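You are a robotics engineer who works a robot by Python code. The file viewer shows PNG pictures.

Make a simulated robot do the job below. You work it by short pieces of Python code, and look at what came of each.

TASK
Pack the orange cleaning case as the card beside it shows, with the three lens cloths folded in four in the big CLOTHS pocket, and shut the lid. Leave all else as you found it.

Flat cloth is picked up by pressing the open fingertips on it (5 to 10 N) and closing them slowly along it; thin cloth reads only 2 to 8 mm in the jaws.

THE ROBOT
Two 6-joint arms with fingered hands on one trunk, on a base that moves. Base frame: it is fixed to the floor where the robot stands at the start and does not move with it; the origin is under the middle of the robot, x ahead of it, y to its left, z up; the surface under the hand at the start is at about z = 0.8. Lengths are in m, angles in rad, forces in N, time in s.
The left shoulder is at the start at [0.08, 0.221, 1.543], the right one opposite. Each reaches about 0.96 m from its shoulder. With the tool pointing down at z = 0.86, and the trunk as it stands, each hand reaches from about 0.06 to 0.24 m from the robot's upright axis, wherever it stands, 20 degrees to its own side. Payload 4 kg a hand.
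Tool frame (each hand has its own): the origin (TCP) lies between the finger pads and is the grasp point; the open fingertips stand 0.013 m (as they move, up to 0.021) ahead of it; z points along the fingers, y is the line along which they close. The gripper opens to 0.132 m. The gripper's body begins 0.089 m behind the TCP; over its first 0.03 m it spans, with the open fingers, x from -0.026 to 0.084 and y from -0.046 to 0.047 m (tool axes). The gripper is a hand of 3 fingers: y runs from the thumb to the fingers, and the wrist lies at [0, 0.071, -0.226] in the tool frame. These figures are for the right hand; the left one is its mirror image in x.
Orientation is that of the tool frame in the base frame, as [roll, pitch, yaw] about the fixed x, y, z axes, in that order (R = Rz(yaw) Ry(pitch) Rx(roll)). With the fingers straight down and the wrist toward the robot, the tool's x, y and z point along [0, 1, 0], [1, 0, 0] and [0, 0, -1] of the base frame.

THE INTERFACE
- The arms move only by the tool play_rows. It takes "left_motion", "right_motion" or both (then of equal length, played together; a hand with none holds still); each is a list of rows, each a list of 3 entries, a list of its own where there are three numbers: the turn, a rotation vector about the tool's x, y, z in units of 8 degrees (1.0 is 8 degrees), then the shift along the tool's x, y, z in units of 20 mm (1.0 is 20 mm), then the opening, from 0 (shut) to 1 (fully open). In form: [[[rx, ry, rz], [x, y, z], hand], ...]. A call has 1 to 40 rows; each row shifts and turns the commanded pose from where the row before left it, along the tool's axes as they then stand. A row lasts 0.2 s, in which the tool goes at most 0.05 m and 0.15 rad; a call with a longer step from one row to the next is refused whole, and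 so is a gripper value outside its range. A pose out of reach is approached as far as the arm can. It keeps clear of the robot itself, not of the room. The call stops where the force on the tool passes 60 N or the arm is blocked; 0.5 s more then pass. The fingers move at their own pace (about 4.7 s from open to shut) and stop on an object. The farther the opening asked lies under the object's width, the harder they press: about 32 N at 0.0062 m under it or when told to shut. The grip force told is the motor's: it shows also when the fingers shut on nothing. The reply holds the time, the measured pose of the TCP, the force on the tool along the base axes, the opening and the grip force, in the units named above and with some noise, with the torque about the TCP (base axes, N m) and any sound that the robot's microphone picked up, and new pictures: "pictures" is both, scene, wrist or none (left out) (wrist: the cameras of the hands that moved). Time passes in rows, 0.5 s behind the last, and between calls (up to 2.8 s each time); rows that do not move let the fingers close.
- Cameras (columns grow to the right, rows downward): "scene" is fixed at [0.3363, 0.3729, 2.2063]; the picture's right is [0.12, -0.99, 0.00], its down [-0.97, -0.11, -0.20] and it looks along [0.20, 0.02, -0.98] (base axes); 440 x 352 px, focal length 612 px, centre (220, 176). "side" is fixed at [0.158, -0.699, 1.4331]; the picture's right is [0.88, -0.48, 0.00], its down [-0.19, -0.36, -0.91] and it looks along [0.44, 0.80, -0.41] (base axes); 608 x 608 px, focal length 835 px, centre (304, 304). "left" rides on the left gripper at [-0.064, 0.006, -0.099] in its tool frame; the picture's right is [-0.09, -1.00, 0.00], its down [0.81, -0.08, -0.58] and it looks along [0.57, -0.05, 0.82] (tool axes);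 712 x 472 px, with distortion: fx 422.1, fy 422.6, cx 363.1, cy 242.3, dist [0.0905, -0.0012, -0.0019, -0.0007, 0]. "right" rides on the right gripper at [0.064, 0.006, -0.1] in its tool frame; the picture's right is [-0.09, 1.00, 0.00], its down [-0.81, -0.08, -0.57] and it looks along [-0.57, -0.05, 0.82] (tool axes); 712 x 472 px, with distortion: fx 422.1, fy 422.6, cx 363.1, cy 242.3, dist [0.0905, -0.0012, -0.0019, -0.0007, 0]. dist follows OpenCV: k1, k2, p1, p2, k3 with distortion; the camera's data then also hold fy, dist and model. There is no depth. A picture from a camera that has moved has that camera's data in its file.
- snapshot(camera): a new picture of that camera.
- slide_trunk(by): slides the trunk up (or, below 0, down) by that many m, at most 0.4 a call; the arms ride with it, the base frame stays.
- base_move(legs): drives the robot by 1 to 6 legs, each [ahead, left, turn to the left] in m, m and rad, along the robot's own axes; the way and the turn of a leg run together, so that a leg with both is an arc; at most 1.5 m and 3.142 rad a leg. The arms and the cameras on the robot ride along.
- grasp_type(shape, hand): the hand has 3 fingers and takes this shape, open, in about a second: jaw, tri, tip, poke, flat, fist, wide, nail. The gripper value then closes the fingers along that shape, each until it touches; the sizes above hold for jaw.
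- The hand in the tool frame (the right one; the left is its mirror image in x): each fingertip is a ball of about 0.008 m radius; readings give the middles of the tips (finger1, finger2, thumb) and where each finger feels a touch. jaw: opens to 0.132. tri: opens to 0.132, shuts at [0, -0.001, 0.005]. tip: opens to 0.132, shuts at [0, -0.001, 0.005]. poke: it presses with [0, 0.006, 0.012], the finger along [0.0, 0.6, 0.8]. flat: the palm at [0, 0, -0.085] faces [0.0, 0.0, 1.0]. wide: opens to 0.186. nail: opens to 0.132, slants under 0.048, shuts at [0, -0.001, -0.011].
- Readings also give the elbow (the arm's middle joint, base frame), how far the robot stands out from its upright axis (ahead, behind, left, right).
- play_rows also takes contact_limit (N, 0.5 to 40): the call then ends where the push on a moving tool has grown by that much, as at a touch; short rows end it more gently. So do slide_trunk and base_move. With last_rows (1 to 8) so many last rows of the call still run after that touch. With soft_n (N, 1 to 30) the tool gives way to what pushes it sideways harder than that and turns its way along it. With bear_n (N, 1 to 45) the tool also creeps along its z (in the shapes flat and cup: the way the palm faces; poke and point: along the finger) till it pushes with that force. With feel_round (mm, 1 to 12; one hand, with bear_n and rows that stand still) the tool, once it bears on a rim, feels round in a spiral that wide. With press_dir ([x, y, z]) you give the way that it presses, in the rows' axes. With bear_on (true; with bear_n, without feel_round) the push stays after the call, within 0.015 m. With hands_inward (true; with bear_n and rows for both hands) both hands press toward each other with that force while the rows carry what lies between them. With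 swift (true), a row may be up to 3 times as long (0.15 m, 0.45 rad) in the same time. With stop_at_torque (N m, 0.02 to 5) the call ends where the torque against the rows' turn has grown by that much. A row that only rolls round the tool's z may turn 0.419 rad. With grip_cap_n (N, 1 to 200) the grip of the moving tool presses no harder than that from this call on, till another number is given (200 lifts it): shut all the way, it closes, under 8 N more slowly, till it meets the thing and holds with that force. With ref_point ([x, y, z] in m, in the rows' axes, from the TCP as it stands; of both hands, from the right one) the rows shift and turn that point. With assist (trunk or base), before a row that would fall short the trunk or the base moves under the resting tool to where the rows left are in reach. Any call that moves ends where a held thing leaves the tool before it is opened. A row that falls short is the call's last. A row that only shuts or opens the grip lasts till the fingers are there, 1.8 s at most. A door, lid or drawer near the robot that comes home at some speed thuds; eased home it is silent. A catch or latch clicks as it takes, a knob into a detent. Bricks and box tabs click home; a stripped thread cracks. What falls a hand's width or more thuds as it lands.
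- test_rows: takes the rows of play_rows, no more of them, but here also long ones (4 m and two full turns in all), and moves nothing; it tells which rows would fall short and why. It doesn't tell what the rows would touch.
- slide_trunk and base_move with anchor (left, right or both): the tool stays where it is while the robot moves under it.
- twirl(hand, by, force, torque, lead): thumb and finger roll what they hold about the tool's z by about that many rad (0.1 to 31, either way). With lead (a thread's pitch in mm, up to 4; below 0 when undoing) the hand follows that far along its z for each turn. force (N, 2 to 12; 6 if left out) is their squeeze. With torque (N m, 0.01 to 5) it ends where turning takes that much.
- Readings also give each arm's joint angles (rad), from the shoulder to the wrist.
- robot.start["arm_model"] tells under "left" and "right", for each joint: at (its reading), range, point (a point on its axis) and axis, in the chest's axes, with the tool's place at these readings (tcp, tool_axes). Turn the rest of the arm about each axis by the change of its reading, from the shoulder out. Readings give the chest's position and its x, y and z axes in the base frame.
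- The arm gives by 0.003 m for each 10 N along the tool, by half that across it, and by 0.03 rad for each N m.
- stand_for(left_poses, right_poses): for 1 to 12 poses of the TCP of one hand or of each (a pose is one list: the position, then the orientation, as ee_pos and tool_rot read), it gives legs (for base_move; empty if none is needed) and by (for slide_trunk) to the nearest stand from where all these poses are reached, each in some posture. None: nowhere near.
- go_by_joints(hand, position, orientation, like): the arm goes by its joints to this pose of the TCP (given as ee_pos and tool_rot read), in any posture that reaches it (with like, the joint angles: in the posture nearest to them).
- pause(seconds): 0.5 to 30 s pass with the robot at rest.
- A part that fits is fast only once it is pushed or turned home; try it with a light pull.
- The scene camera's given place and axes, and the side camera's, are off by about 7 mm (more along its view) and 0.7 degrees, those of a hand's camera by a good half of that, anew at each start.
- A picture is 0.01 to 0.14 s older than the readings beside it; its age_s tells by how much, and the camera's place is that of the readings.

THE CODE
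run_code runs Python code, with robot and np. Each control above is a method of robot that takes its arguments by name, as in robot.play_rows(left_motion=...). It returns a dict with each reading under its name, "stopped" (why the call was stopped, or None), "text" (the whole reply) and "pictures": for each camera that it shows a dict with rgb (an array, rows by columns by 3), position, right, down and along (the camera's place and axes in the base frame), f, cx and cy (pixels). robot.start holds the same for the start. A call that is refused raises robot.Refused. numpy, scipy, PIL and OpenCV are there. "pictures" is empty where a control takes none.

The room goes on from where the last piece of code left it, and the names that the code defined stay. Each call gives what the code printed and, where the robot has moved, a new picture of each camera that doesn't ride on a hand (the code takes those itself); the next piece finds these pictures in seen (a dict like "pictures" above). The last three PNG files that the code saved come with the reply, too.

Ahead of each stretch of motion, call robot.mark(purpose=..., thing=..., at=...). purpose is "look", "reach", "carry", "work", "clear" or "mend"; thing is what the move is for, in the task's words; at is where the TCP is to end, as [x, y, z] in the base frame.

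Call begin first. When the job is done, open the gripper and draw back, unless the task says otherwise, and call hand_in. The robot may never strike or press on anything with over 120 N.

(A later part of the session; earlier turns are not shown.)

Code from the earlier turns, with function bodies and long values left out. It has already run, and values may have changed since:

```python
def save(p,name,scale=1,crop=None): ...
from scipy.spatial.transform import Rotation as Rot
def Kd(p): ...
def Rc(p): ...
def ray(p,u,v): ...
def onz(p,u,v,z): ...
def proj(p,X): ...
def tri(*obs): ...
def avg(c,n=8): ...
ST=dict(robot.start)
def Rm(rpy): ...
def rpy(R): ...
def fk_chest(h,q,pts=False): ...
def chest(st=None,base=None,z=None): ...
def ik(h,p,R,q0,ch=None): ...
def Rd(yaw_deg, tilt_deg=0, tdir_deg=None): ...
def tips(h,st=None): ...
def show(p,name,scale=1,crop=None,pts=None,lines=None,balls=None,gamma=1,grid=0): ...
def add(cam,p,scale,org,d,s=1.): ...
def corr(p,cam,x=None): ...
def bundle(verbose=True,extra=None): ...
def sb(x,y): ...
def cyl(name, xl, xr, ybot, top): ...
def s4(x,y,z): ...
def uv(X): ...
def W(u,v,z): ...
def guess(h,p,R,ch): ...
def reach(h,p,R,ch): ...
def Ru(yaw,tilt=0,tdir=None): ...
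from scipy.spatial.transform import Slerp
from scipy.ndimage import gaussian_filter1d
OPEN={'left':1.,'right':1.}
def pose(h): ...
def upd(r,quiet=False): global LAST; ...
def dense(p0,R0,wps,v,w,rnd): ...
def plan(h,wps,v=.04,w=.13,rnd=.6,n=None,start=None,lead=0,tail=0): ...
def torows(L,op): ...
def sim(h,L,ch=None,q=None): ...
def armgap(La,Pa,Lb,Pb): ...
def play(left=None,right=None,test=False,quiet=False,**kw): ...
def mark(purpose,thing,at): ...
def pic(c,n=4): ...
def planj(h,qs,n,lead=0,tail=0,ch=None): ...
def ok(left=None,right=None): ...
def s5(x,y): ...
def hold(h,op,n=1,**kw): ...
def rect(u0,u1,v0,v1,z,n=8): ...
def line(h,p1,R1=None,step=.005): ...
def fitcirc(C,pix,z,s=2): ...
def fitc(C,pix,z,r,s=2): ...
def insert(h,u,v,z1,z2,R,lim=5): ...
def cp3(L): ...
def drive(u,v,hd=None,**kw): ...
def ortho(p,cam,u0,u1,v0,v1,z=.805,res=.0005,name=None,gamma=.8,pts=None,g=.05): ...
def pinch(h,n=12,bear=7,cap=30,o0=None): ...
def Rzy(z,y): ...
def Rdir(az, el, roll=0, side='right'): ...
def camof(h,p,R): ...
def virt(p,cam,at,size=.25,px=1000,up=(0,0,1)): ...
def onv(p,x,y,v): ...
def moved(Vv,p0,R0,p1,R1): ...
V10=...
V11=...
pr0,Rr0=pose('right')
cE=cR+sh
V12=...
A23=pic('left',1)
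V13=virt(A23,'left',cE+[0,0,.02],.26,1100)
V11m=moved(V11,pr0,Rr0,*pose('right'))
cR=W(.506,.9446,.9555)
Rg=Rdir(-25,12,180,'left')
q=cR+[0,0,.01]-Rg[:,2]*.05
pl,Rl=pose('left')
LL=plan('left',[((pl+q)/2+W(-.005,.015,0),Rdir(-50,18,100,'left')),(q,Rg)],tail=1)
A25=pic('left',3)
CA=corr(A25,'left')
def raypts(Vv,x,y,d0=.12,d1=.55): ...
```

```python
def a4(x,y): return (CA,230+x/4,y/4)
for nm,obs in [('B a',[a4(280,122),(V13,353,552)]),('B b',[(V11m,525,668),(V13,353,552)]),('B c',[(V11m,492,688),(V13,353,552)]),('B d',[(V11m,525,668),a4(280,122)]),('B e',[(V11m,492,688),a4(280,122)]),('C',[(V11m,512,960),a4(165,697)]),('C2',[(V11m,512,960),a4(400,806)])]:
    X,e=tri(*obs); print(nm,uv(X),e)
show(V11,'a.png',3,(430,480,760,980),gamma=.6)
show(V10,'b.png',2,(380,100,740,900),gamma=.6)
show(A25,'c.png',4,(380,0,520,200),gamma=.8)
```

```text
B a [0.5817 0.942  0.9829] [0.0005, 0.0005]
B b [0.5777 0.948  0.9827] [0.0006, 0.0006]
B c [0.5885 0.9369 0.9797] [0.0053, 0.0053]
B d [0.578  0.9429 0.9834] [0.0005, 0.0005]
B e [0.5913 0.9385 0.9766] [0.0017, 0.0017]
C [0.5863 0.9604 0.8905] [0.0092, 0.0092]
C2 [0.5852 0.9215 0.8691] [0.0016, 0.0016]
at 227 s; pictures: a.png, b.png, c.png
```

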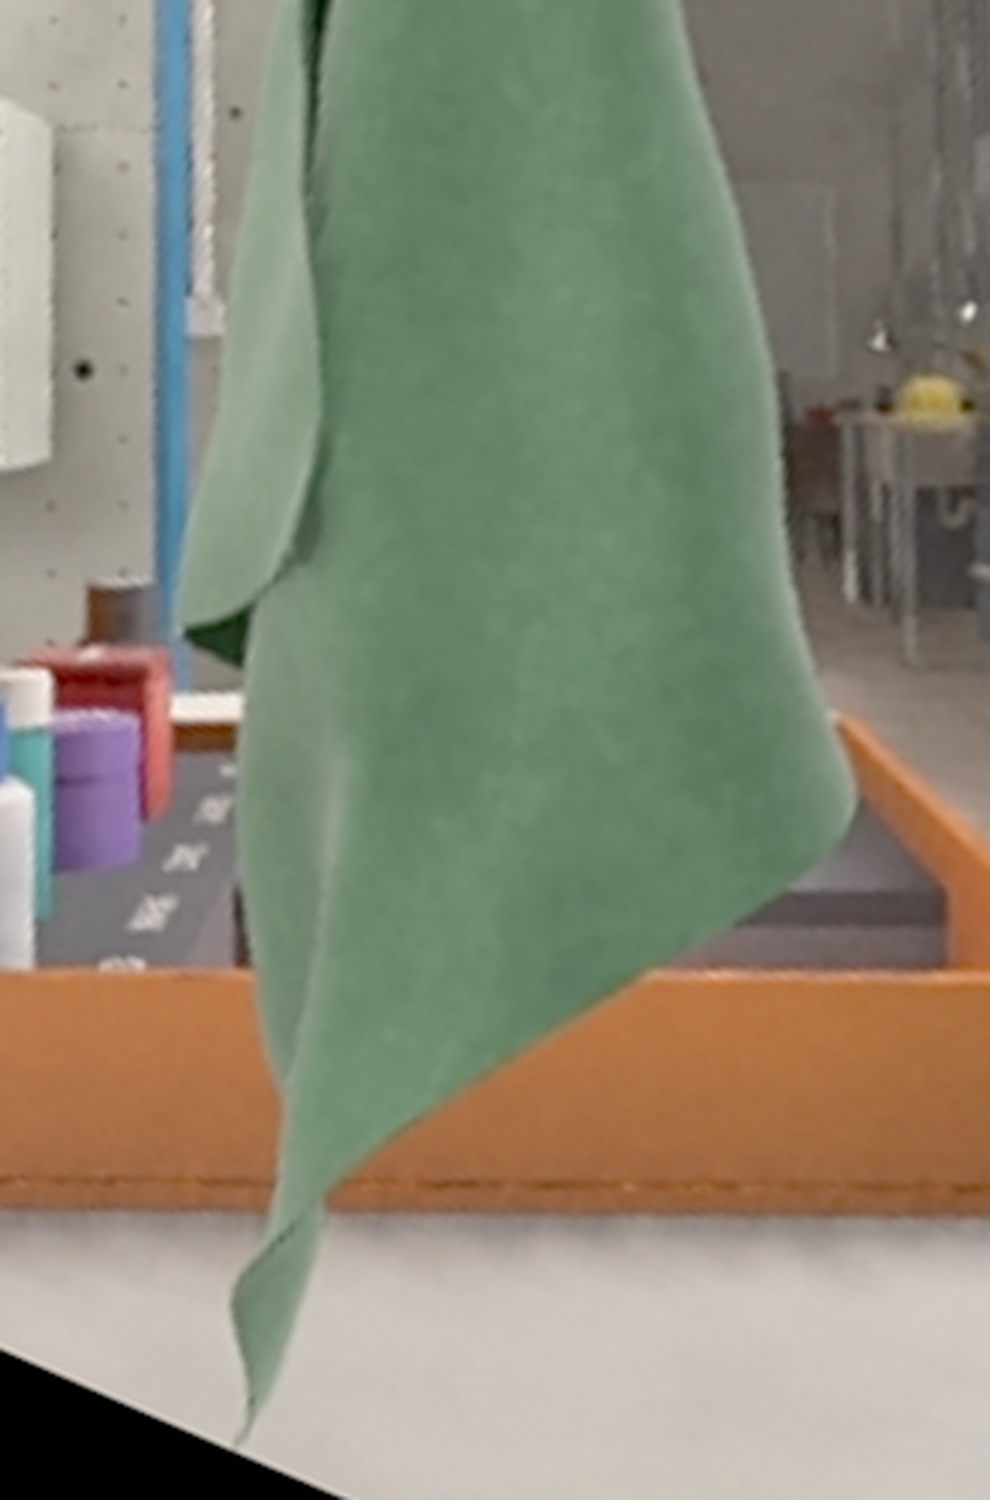

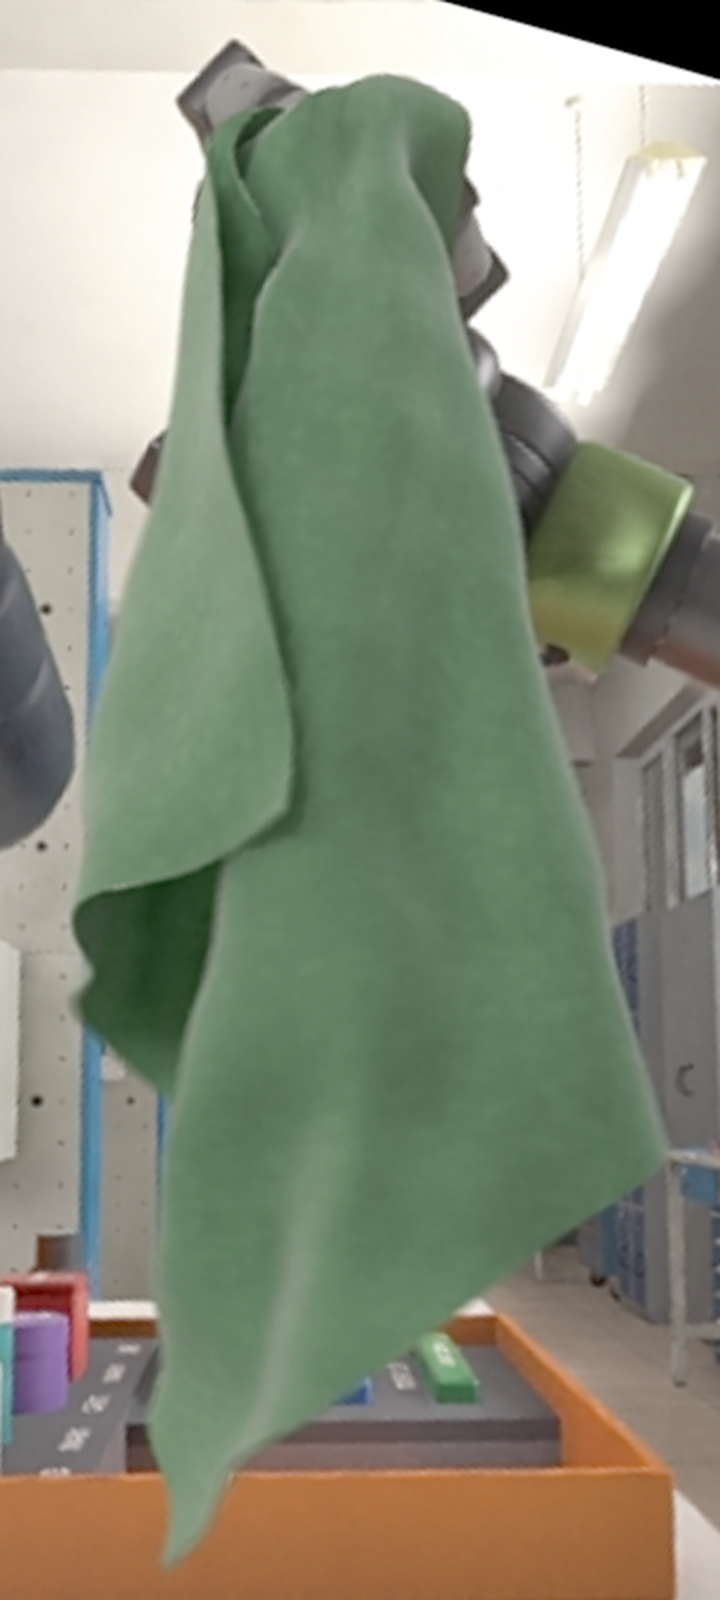

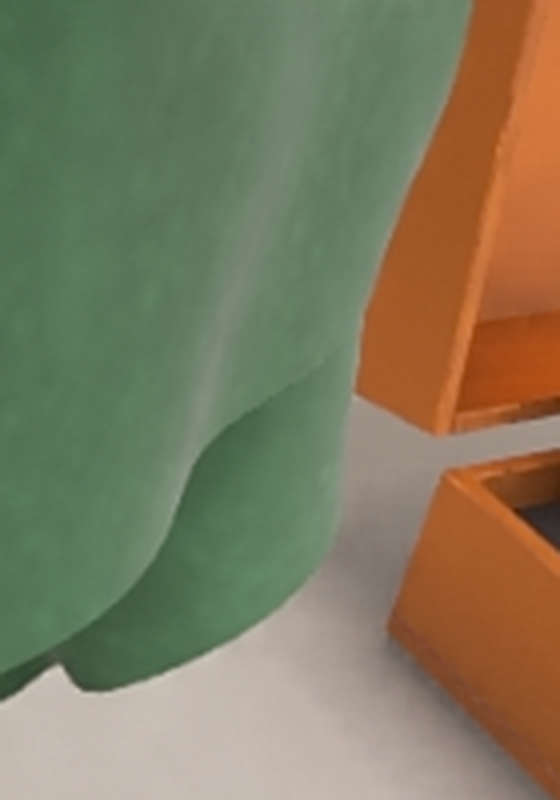

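```python
print(uv(tri(a4(935,540),(V13,587,715))[0]), uv(tri(a4(800,460),(V13,600,630))[0]))
Rg=Rdir(-15,8,180,'left'); Gp=W(.527,.932,.982)-Rg[:,2]*.005
pl,Rl=pose('left')
LL=plan('left',[(Gp-Rg[:,2]*.045,Rg,.008),(Gp,Rg,.015)],tail=1); sim('left',LL)
if ok((LL,.68)):
    mark('reach','edge of the green lens cloth',Gp)
    play((LL,.68))
    A26=pic('left',1); show(A26,'a.png',2,gamma=.6)
```

```text
[0.5427 0.8616 0.9371] [0.5245 0.8994 0.9641]
left rows 11 maxerr 0.0000 minmargin 0.68 at 0 min elbow 1.76 q [-0.41 -0.28  0.    1.76  1.52 -0.56  0.09]
t 229.5 stopped: None
  left xyz [0.2845 1.0308 0.9823] uv [0.5222 0.9332 0.9823] yaw 75.0 z [ 0.99  -0.021 -0.139] F [-2.0, -0.2, 0.8] w 0.0893 g 0.1
  right xyz [0.3413 0.9989 1.1904] uv [0.5697 0.8887 1.1904] yaw -125.8 z [ 0.036  0.304 -0.952] F [0.5, -0.8, -0.3] w 0.0 g 19.7
  | left joints allow a turn about the tool's z of: [4.887, -0.873]
at 229 s; pictures: scene, side, a.png
```

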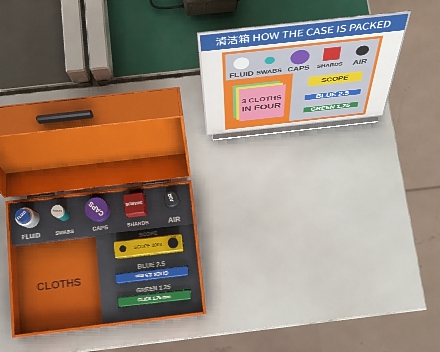

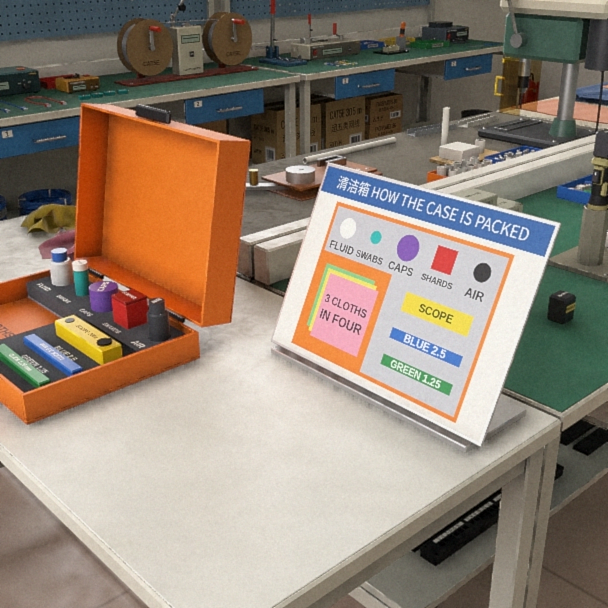

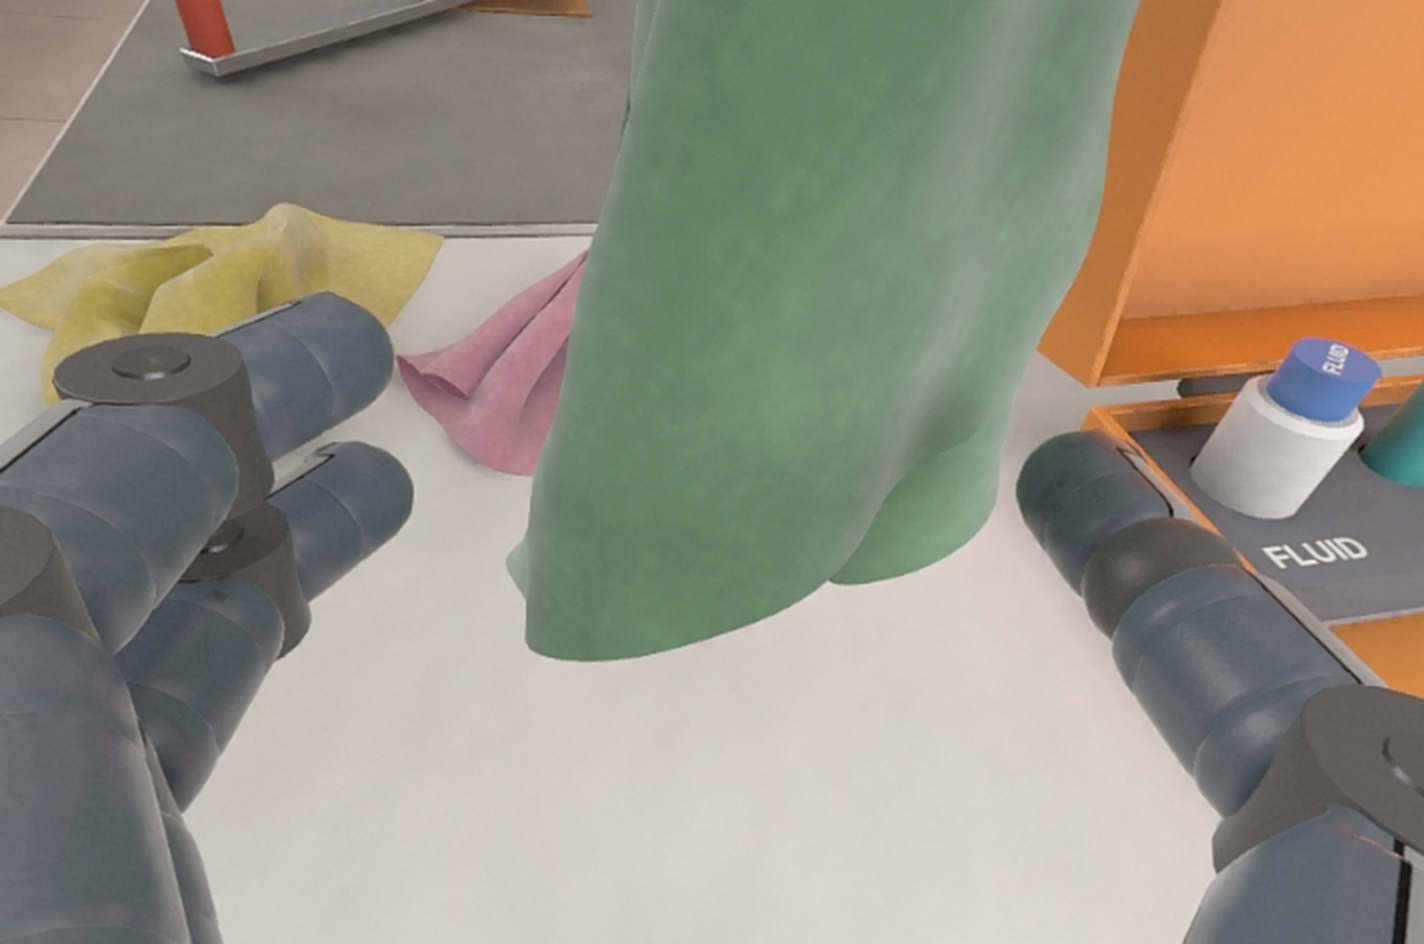

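```python
p,R=pose('left'); G=p+W(.011,-.004,0)
L=plan('left',[(G,R)],v=.005,tail=10); n=len(L)-1
play((L,np.r_[np.linspace(.68,0,n-1)[1:],0,0]),grip_cap_n=20)
A27=pic('left',1); show(A27,'a.png',2,gamma=.6)
```

```text
t 234.9 stopped: None
  left xyz [0.2964 1.0299 0.9829] uv [0.5335 0.9295 0.9829] yaw 75.0 z [ 0.99  -0.021 -0.141] F [-1.5, -0.5, 0.8] w 0.0089 g 20.1
  right xyz [0.3413 0.9989 1.1903] uv [0.5697 0.8887 1.1903] yaw -125.8 z [ 0.036  0.304 -0.952] F [0.5, -0.4, -0.5] w 0.0 g 20.0
  | left_mean force: [-1.37, -0.44, 0.82]
  | right_mean force: [0.45, -0.67, -0.45]
  | left joints allow a turn about the tool's z of: [4.712, -0.873]
at 235 s; pictures: scene, side, a.png
```

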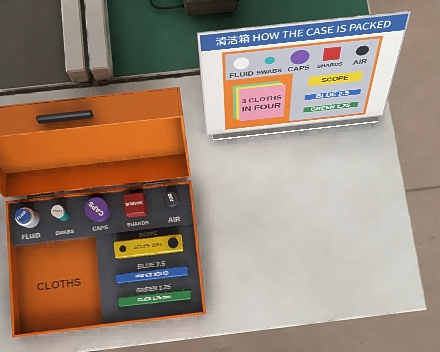

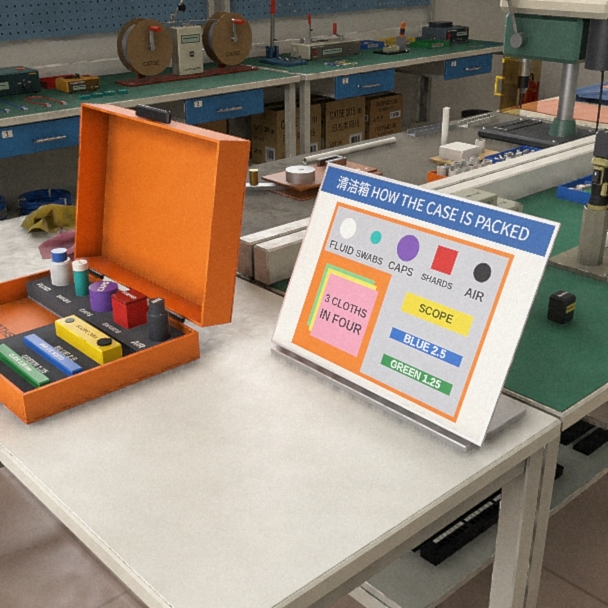

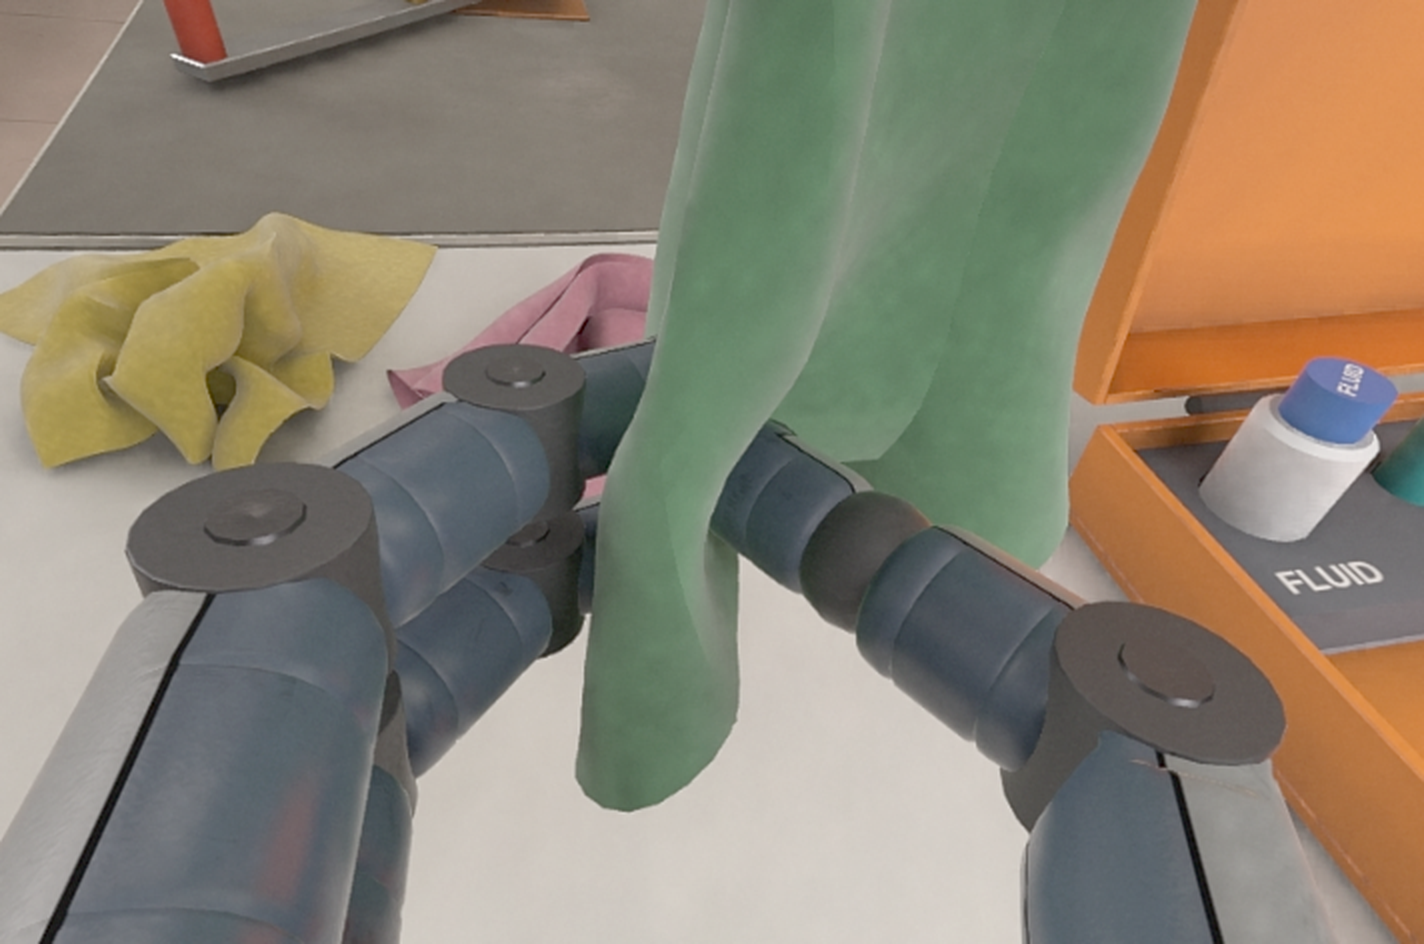

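```python
def pair(wl,wr,n=None,v=.035,w=.11,rnd=.6,tail=0):
    # waypoints of both hands share their times
    P={};T=[0.]
    for h,wp in (('left',wl),('right',wr)):
        p,R=pose(h); P[h]=[(p,R)]+[(np.array(x[0],float),x[1]) for x in wp]
    for i in range(len(wl)):
        vv=wl[i][2] if len(wl[i])>2 else v
        T.append(T[-1]+max(max(np.linalg.norm(P[h][i+1][0]-P[h][i][0])/vv,Rot.from_matrix(P[h][i+1][1]@P[h][i][1].T).magnitude()/w) for h in P))
    t=np.arange(-2*rnd,T[-1]+2*rnd+.05,.05); tc=np.clip(t,0,T[-1]); m=n or int(np.ceil(t[-1]-t[0])); out=[]
    for h in ('left','right'):
        X=np.stack([np.interp(tc,T,[x[0][k] for x in P[h]]) for k in range(3)],1)
        q=Slerp(T,Rot.from_matrix([x[1] for x in P[h]]))(tc).as_quat()
        for i in range(1,len(q)):
            if q[i]@q[i-1]<0: q[i]*=-1
        X=gaussian_filter1d(X,rnd/.05,axis=0,mode='nearest',truncate=2); q=gaussian_filter1d(q,rnd/.05,axis=0,mode='nearest',truncate=2)
        s=np.linspace(0,len(X)-1,m+1); i=np.arange(len(X))
        L=list(zip(np.stack([np.interp(s,i,X[:,k]) for k in range(3)],1),Rot.from_quat(np.stack([np.interp(s,i,q[:,k]) for k in range(4)],1)).as_matrix()))
        out.append(L+[L[-1]]*tail)
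    return out
def chk(LL,LR):
    Pa,_=sim('left',LL);Pb,_=sim('right',LR); d=np.array([np.linalg.norm(a[0]-b[0]) for a,b in zip(LL,LR)])
    print('armgap',armgap(LL,Pa,LR,Pb).min(),'tcp dist %.3f..%.3f'%(d.min(),d.max()))
for yl,tl in [(60,45),(70,35),(85,30)]:
    LL,LR=pair([(W(.49,1.03,1.03),Ru(yl+5,60,-20)),(W(.45,1.065,1.10),Ru(yl,tl,-20)),(W(.45,1.06,1.0),Ru(yl,tl,-20)),(W(.56,1.04,.83),Ru(yl,20,-20))],
           [(W(.52,.865,1.15),Ru(-128,18,70)),(W(.46,.85,1.10),Ru(-132,15,80)),(W(.46,.845,1.0),Ru(-135,15,80)),(W(.64,.84,.83),Ru(-145,10,90))])
    chk(LL,LR)
```

```text
left rows 19 maxerr 0.0000 minmargin 0.15 at 8 min elbow 1.36 q [-0.09  0.18  0.    1.36  0.71 -1.57  1.  ]
right rows 19 maxerr 0.0000 minmargin 0.26 at 2 min elbow 1.12 q [-0.07  0.36  0.    1.12  0.62 -0.89  2.41]
armgap 0.197 tcp dist 0.197..0.215
left rows 21 maxerr 0.0000 minmargin 0.16 at 9 min elbow 1.39 q [-0.08  0.15  0.    1.39  0.77 -1.47  1.12]
right rows 21 maxerr 0.0000 minmargin 0.26 at 9 min elbow 1.12 q [-0.07  0.36  0.    1.12  0.62 -0.89  2.41]
armgap 0.197 tcp dist 0.197..0.215
left rows 22 maxerr 0.0000 minmargin 0.15 at 10 min elbow 1.43 q [-0.08  0.11  0.    1.43  0.83 -1.31  1.3 ]
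right rows 22 maxerr 0.0000 minmargin 0.26 at 10 min elbow 1.12 q [-0.07  0.36  0.    1.12  0.62 -0.89  2.41]
armgap 0.196 tcp dist 0.196..0.215
at 235 s; pictures: none, as the robot has not moved
```

```python
LL,LR=pair([(W(.50,1.03,1.025),Ru(75,60,-20)),(W(.46,1.068,1.09),Ru(70,40,-20))],
           [(W(.53,.865,1.155),Ru(-128,18,70)),(W(.47,.85,1.09),Ru(-132,15,80))],v=.03,tail=3)
chk(LL,LR)
if ok(LL,LR):
    mark('work','green lens cloth',W(.46,1.068,1.09))
    play(LL,LR,contact_limit=None) if False else play(LL,LR)
    A28=pic('left',1);B28=pic('right',1); show(A28,'a.png',1.6,gamma=.6); show(B28,'b.png',1.6,gamma=.6)
```

```text
left rows 13 maxerr 0.0000 minmargin 0.17 at 10 min elbow 1.74 q [ 0.06 -0.15  0.    2.4   0.94 -1.79  1.34]
right rows 13 maxerr 0.0000 minmargin 0.26 at 2 min elbow 2.06 q [-0.05  0.06  0.    2.28  0.68 -1.63  2.71]
armgap 0.201 tcp dist 0.201..0.218
t 238.3 stopped: None
  left xyz [0.1916 1.1466 1.0892] uv [0.4596 1.0678 1.0892] yaw 69.8 z [ 0.637 -0.073 -0.767] F [-0.5, -1.5, 0.0] w 0.0078 g 20.1
  right xyz [0.2539 0.9383 1.0896] uv [0.4704 0.8507 1.0896] yaw -132.6 z [-0.018  0.26  -0.965] F [-0.4, 1.0, -0.1] w 0.0 g 20.2
  | left_mean force: [-0.69, -1.62, -0.13]
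  | right_mean force: [-0.27, 0.93, -0.29]
  | left joints allow a turn about the tool's z of: [0.349, -1.571]
  | right joints allow a turn about the tool's z of: [0.175, -0.873]
at 239 s; pictures: scene, side, a.png, b.png
```

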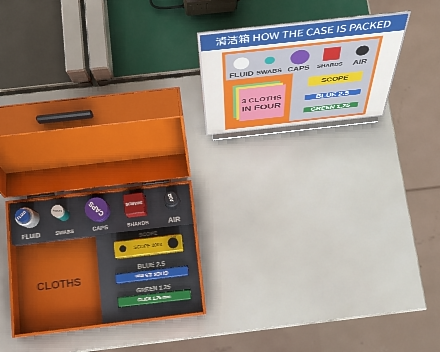

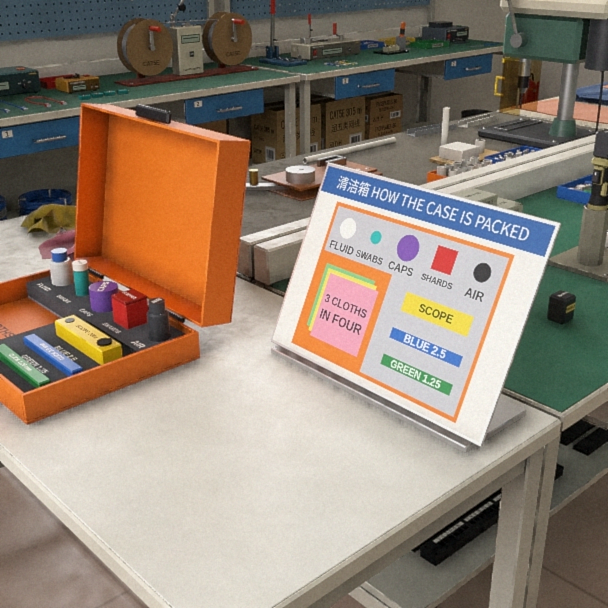

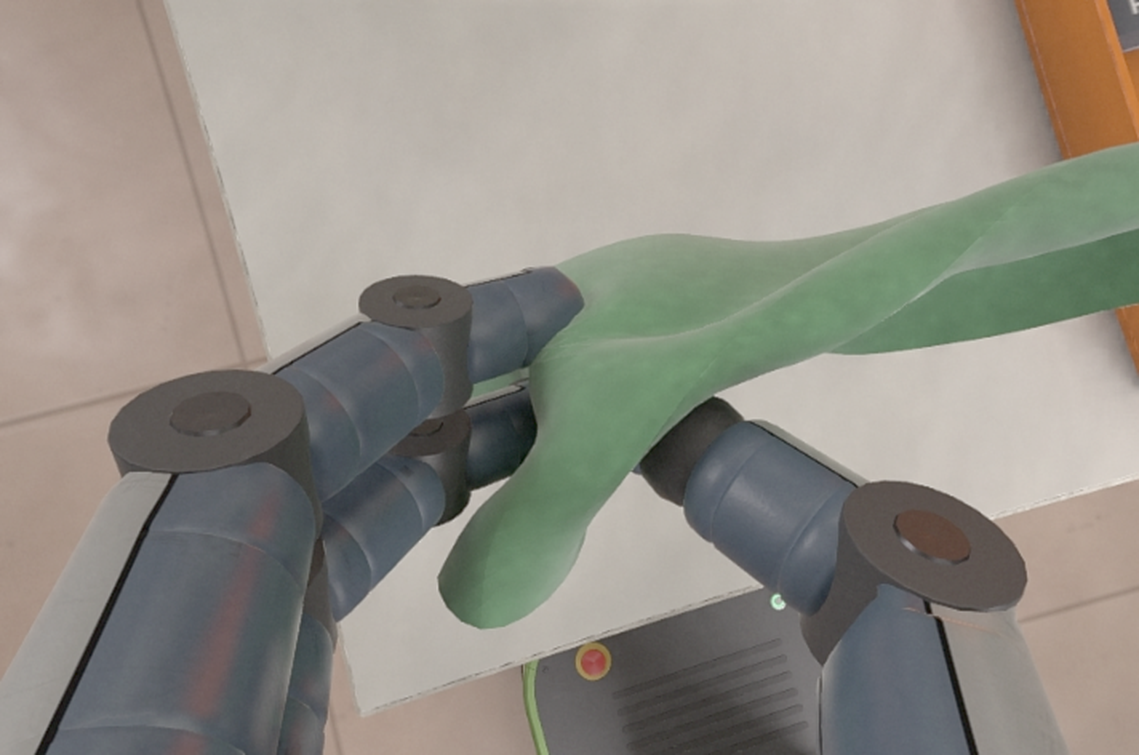

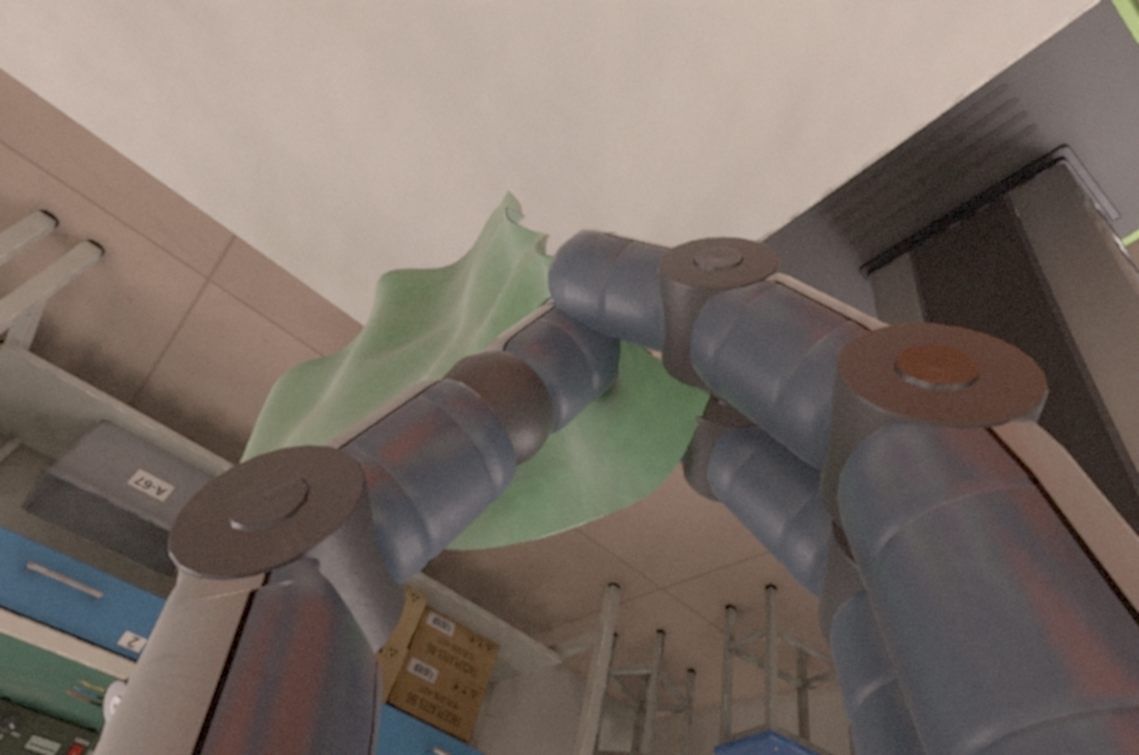

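```python
import inspect
for h in ('left','right'):
    p,R=pose(h); print(h, uv(p), OPEN[h])
pl=pic('left',1); pr=pic('right',1)
show(pl,'l.png'); show(pr,'r.png')
```

```text
left [0.4596 1.0678 1.0892] 0.0
right [0.4704 0.8507 1.0896] 0.0
at 239 s; pictures: l.png, r.png
```

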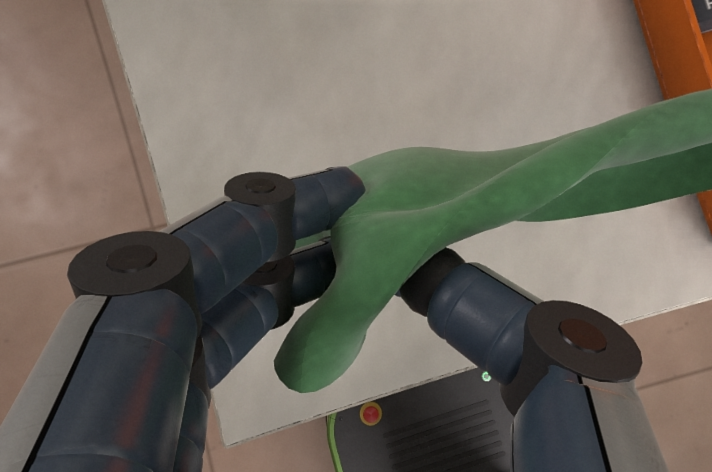

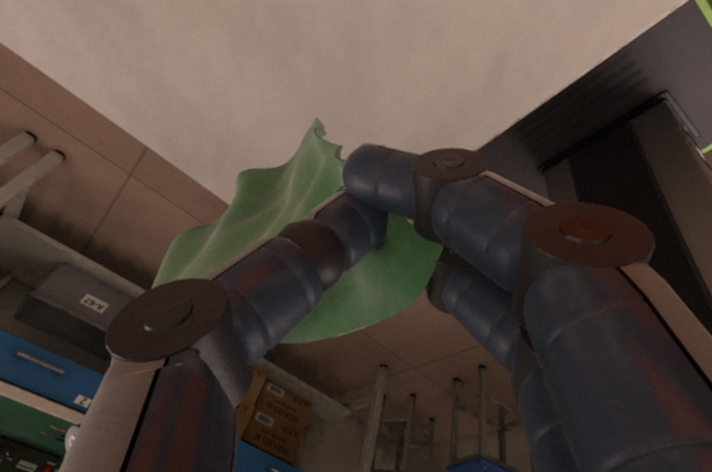

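```python
ps=pic('side',1); pc=pic('scene',1)
show(ps,'side.png',1.5); show(pc,'scene.png',2)
print(ST['left_joint angles'],ST['right_joint angles'])
print([k for k in ST])
print(tips('left'),tips('right'))
```

```text
[0.061, -0.162, 0.0, 2.412, 0.942, -1.794, 1.337] [-0.045, 0.054, 0.0, 2.288, 0.688, -1.632, 2.709]
['stopped', 'text', 't', 'left_ee_pos', 'left_tool_rot', 'left_contact_force', 'left_moment', 'left_gripper_width', 'left_gripper_force', 'left_shape', 'left_fingertips', 'left_joint angles', 'left_elbow', 'right_ee_pos', 'right_tool_rot', 'right_contact_force', 'right_moment', 'right_gripper_width', 'right_gripper_force', 'right_shape', 'right_fingertips', 'right_joint angles', 'right_elbow', 'trunk travel left (down, up)', 'robot x, y, heading', 'stands out', 'chest position', 'chest axes', 'pictures', 'arm_model', "left joints allow a turn about the tool's z of", "right joints allow a turn about the tool's z of", 'left_mean force', 'left_touch', 'right_mean force', 'stopped in row 16 (left hand)', 'stopped in row 7 (left hand)']
[[0.204  1.152  1.094 ]
 [0.1854 1.1544 1.0789]
 [0.1906 1.1409 1.0896]] [[0.2639 0.9336 1.083 ]
 [0.2416 0.9419 1.085 ]
 [0.2563 0.9428 1.0867]]
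at 239 s; pictures: side.png, scene.png
```

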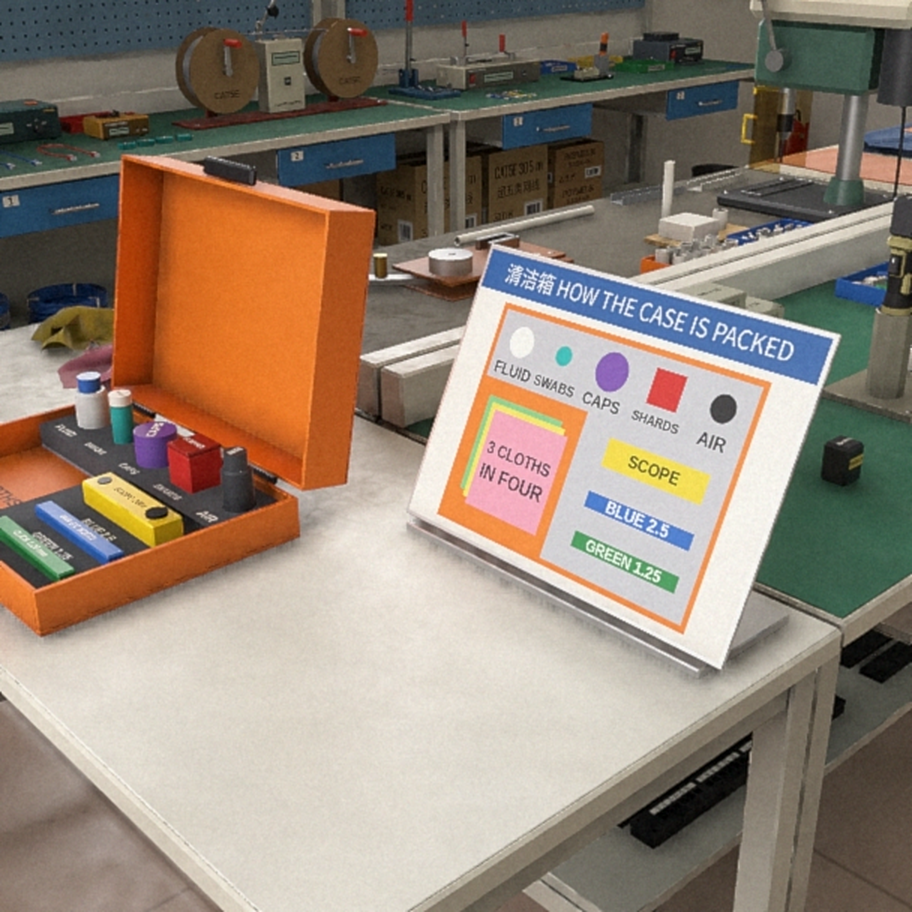

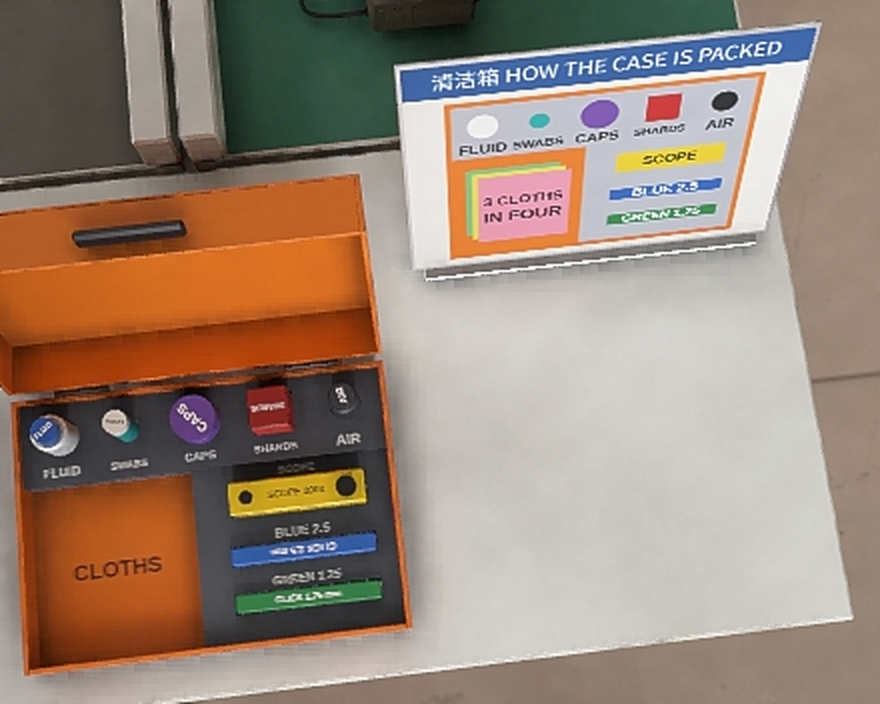

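```python
wl=[(W(.385,1.055,1.03),Ru(70,30,-20))]
wr=[(W(.395,.845,1.08),Ru(-138,12,80))]
LL,LR=pair(wl,wr,v=.02,w=.08); chk(LL,LR); print(ok(LL,LR))
wl2=wl+[(W(.47,1.045,.90),Ru(70,25,-20)),(W(.565,1.04,.83),Ru(70,20,-20))]
wr2=wr+[(W(.51,.842,.955),Ru(-142,10,85)),(W(.64,.84,.83),Ru(-145,10,90))]
LL2,LR2=pair(wl2,wr2,v=.02,w=.08); chk(LL2,LR2); print(ok(LL2,LR2))
```

```text
left rows 8 maxerr 0.0000 minmargin 0.13 at 8 min elbow 2.40 q [-0.03 -0.34  0.    2.43  0.84 -1.77  1.37]
right rows 8 maxerr 0.0000 minmargin 0.08 at 8 min elbow 2.27 q [-0.11 -0.14  0.    2.48  0.54 -1.62  2.81]
armgap 0.215 tcp dist 0.215..0.217
True
left rows 25 maxerr 0.0000 minmargin 0.14 at 5 min elbow 1.37 q [-0.08  0.17  0.    1.37  0.77 -1.47  1.11]
right rows 25 maxerr 0.0000 minmargin 0.10 at 6 min elbow 1.11 q [-0.07  0.36  0.    1.11  0.62 -0.89  2.4 ]
armgap 0.211 tcp dist 0.211..0.217
True
at 239 s; pictures: scene, side
```

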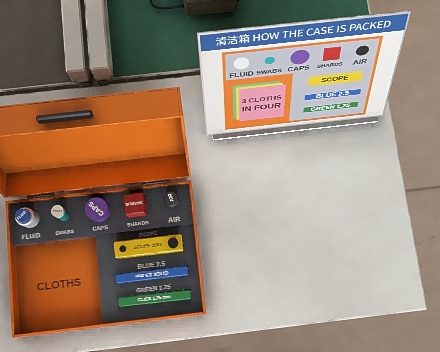

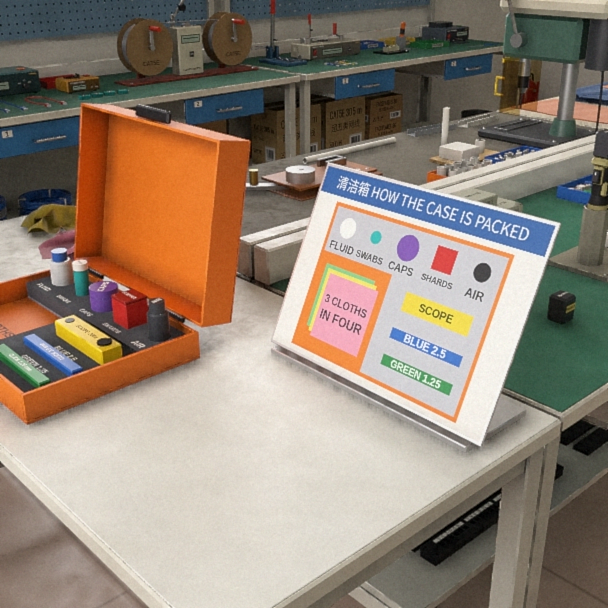

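```python
mark('work','green lens cloth',W(.64,.84,.83))
r=play(LL,LR,pictures='wrist')
pl=r['pictures']['left']; pr=r['pictures']['right']
show(pl,'l.png'); show(pr,'r.png',gamma=.7)
```

```text
t 241.5 stopped: None
  left xyz [0.1223 1.1165 1.0302] uv [0.3851 1.0551 1.0302] yaw 70.2 z [ 0.502 -0.054 -0.863] F [-0.2, -0.1, 0.5] w 0.0078 g 20.1
  right xyz [0.1814 0.9143 1.0805] uv [0.3943 0.8446 1.0805] yaw -138.8 z [-0.014  0.203 -0.979] F [0.2, -0.5, 0.0] w 0.0 g 20.4
  | left joints allow a turn about the tool's z of: [0.349, -1.396]
  | right joints allow a turn about the tool's z of: [0.175, -0.873]
at 242 s; pictures: scene, side, l.png, r.png
```

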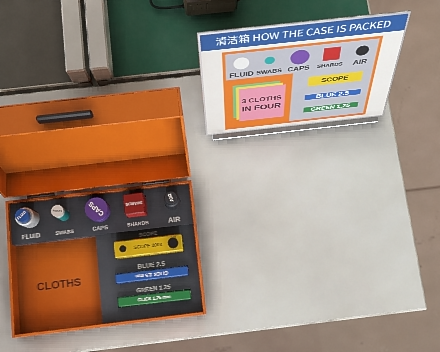

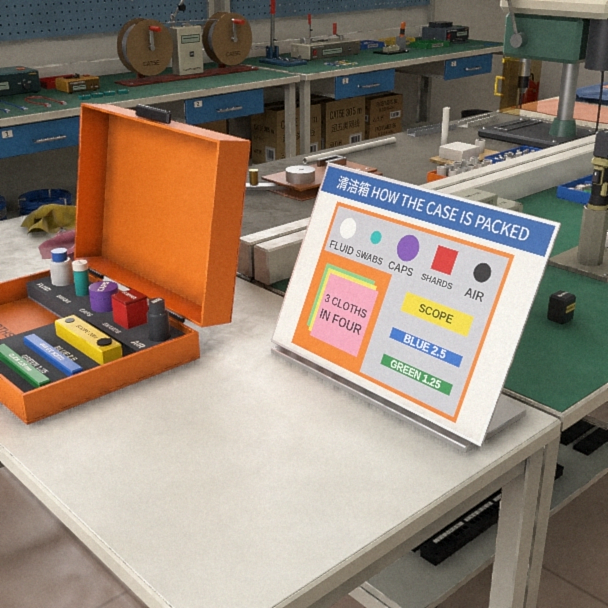

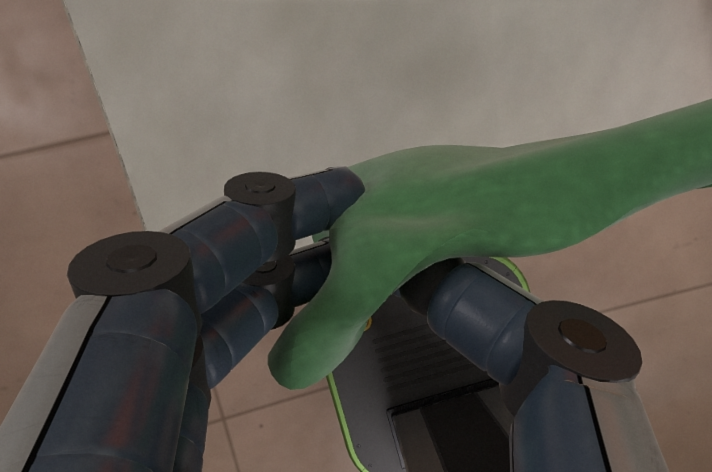

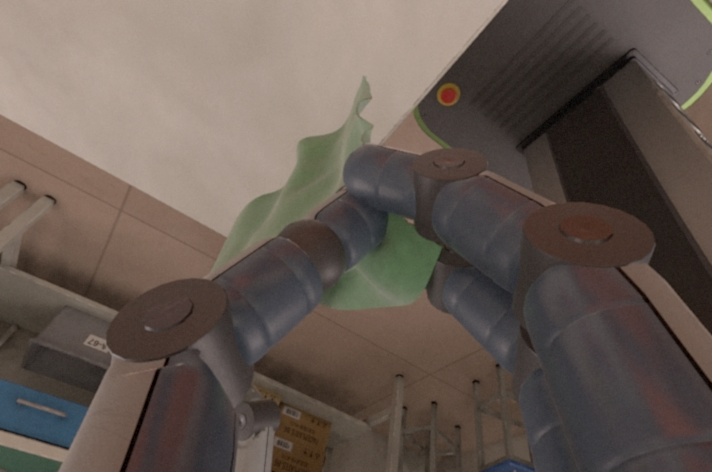

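```python
wl=[(W(.47,1.045,.905),Ru(70,25,-20)),(W(.575,1.04,.83),Ru(70,20,-20))]
wr=[(W(.50,.842,.965),Ru(-142,10,85)),(W(.65,.838,.83),Ru(-145,10,90))]
LL,LR=pair(wl,wr,v=.018,w=.08); chk(LL,LR)
if ok(LL,LR):
    r=play(LL,LR,pictures='wrist')
    pl=r['pictures']['left']; pr=r['pictures']['right']
    show(pl,'l.png'); show(pr,'r.png',gamma=.7)
```

```text
left rows 23 maxerr 0.0000 minmargin 0.13 at 0 min elbow 1.33 q [-0.08  0.2   0.    1.33  0.77 -1.46  1.11]
right rows 23 maxerr 0.0000 minmargin 0.08 at 0 min elbow 1.06 q [-0.06  0.39  0.    1.06  0.64 -0.88  2.38]
armgap 0.211 tcp dist 0.211..0.217
t 247.1 stopped: None
  left xyz [0.3107 1.1473 0.8301] uv [0.5754 1.0401 0.8301] yaw 70.0 z [ 0.345 -0.036 -0.938] F [-0.2, -0.6, 0.3] w 0.0078 g 20.1
  right xyz [0.4319 0.9696 0.8305] uv [0.6507 0.8386 0.8305] yaw -145.5 z [-0.045  0.174 -0.984] F [-0.4, -0.2, 0.2] w 0.0 g 19.9
  | left joints allow a turn about the tool's z of: [4.538, -1.571]
  | right joints allow a turn about the tool's z of: [0.349, -1.222]
at 247 s; pictures: scene, side, l.png, r.png
```

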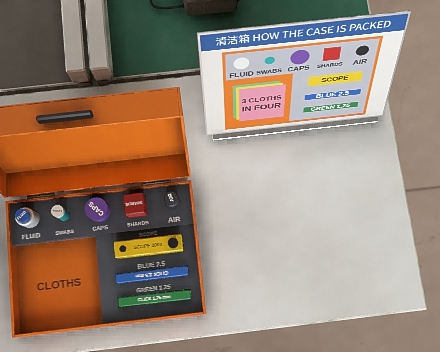

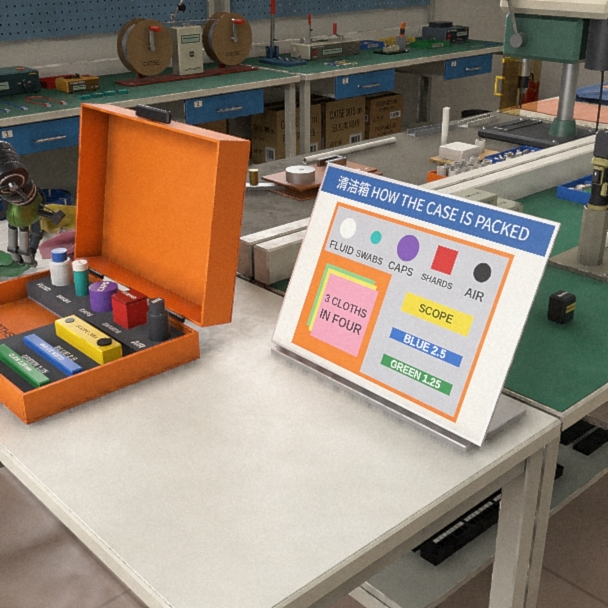

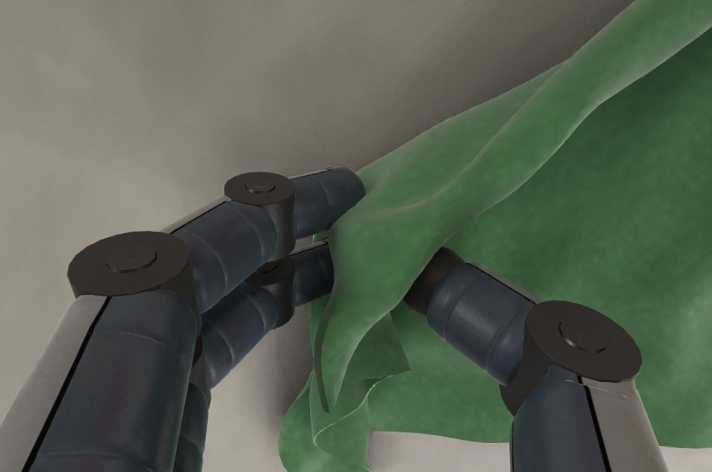

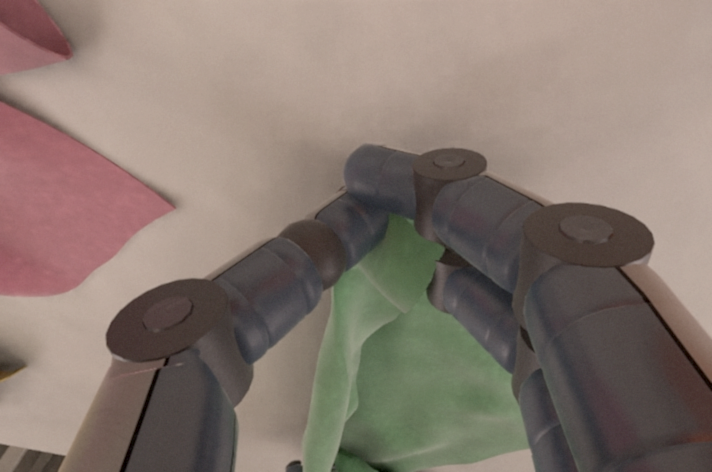

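```python
pl=pic('left',3); pr=pic('right',3)
ortho(pl,'left',.33,.72,.75,1.15,res=.0005,name='a.png'); ortho(pr,'right',.33,.72,.75,1.15,res=.0005,name='b.png')
show(pl,'l.png',3,crop=(250,150,520,472),gamma=.7,grid=50)
```

```text
at 247 s; pictures: a.png, b.png, l.png
```

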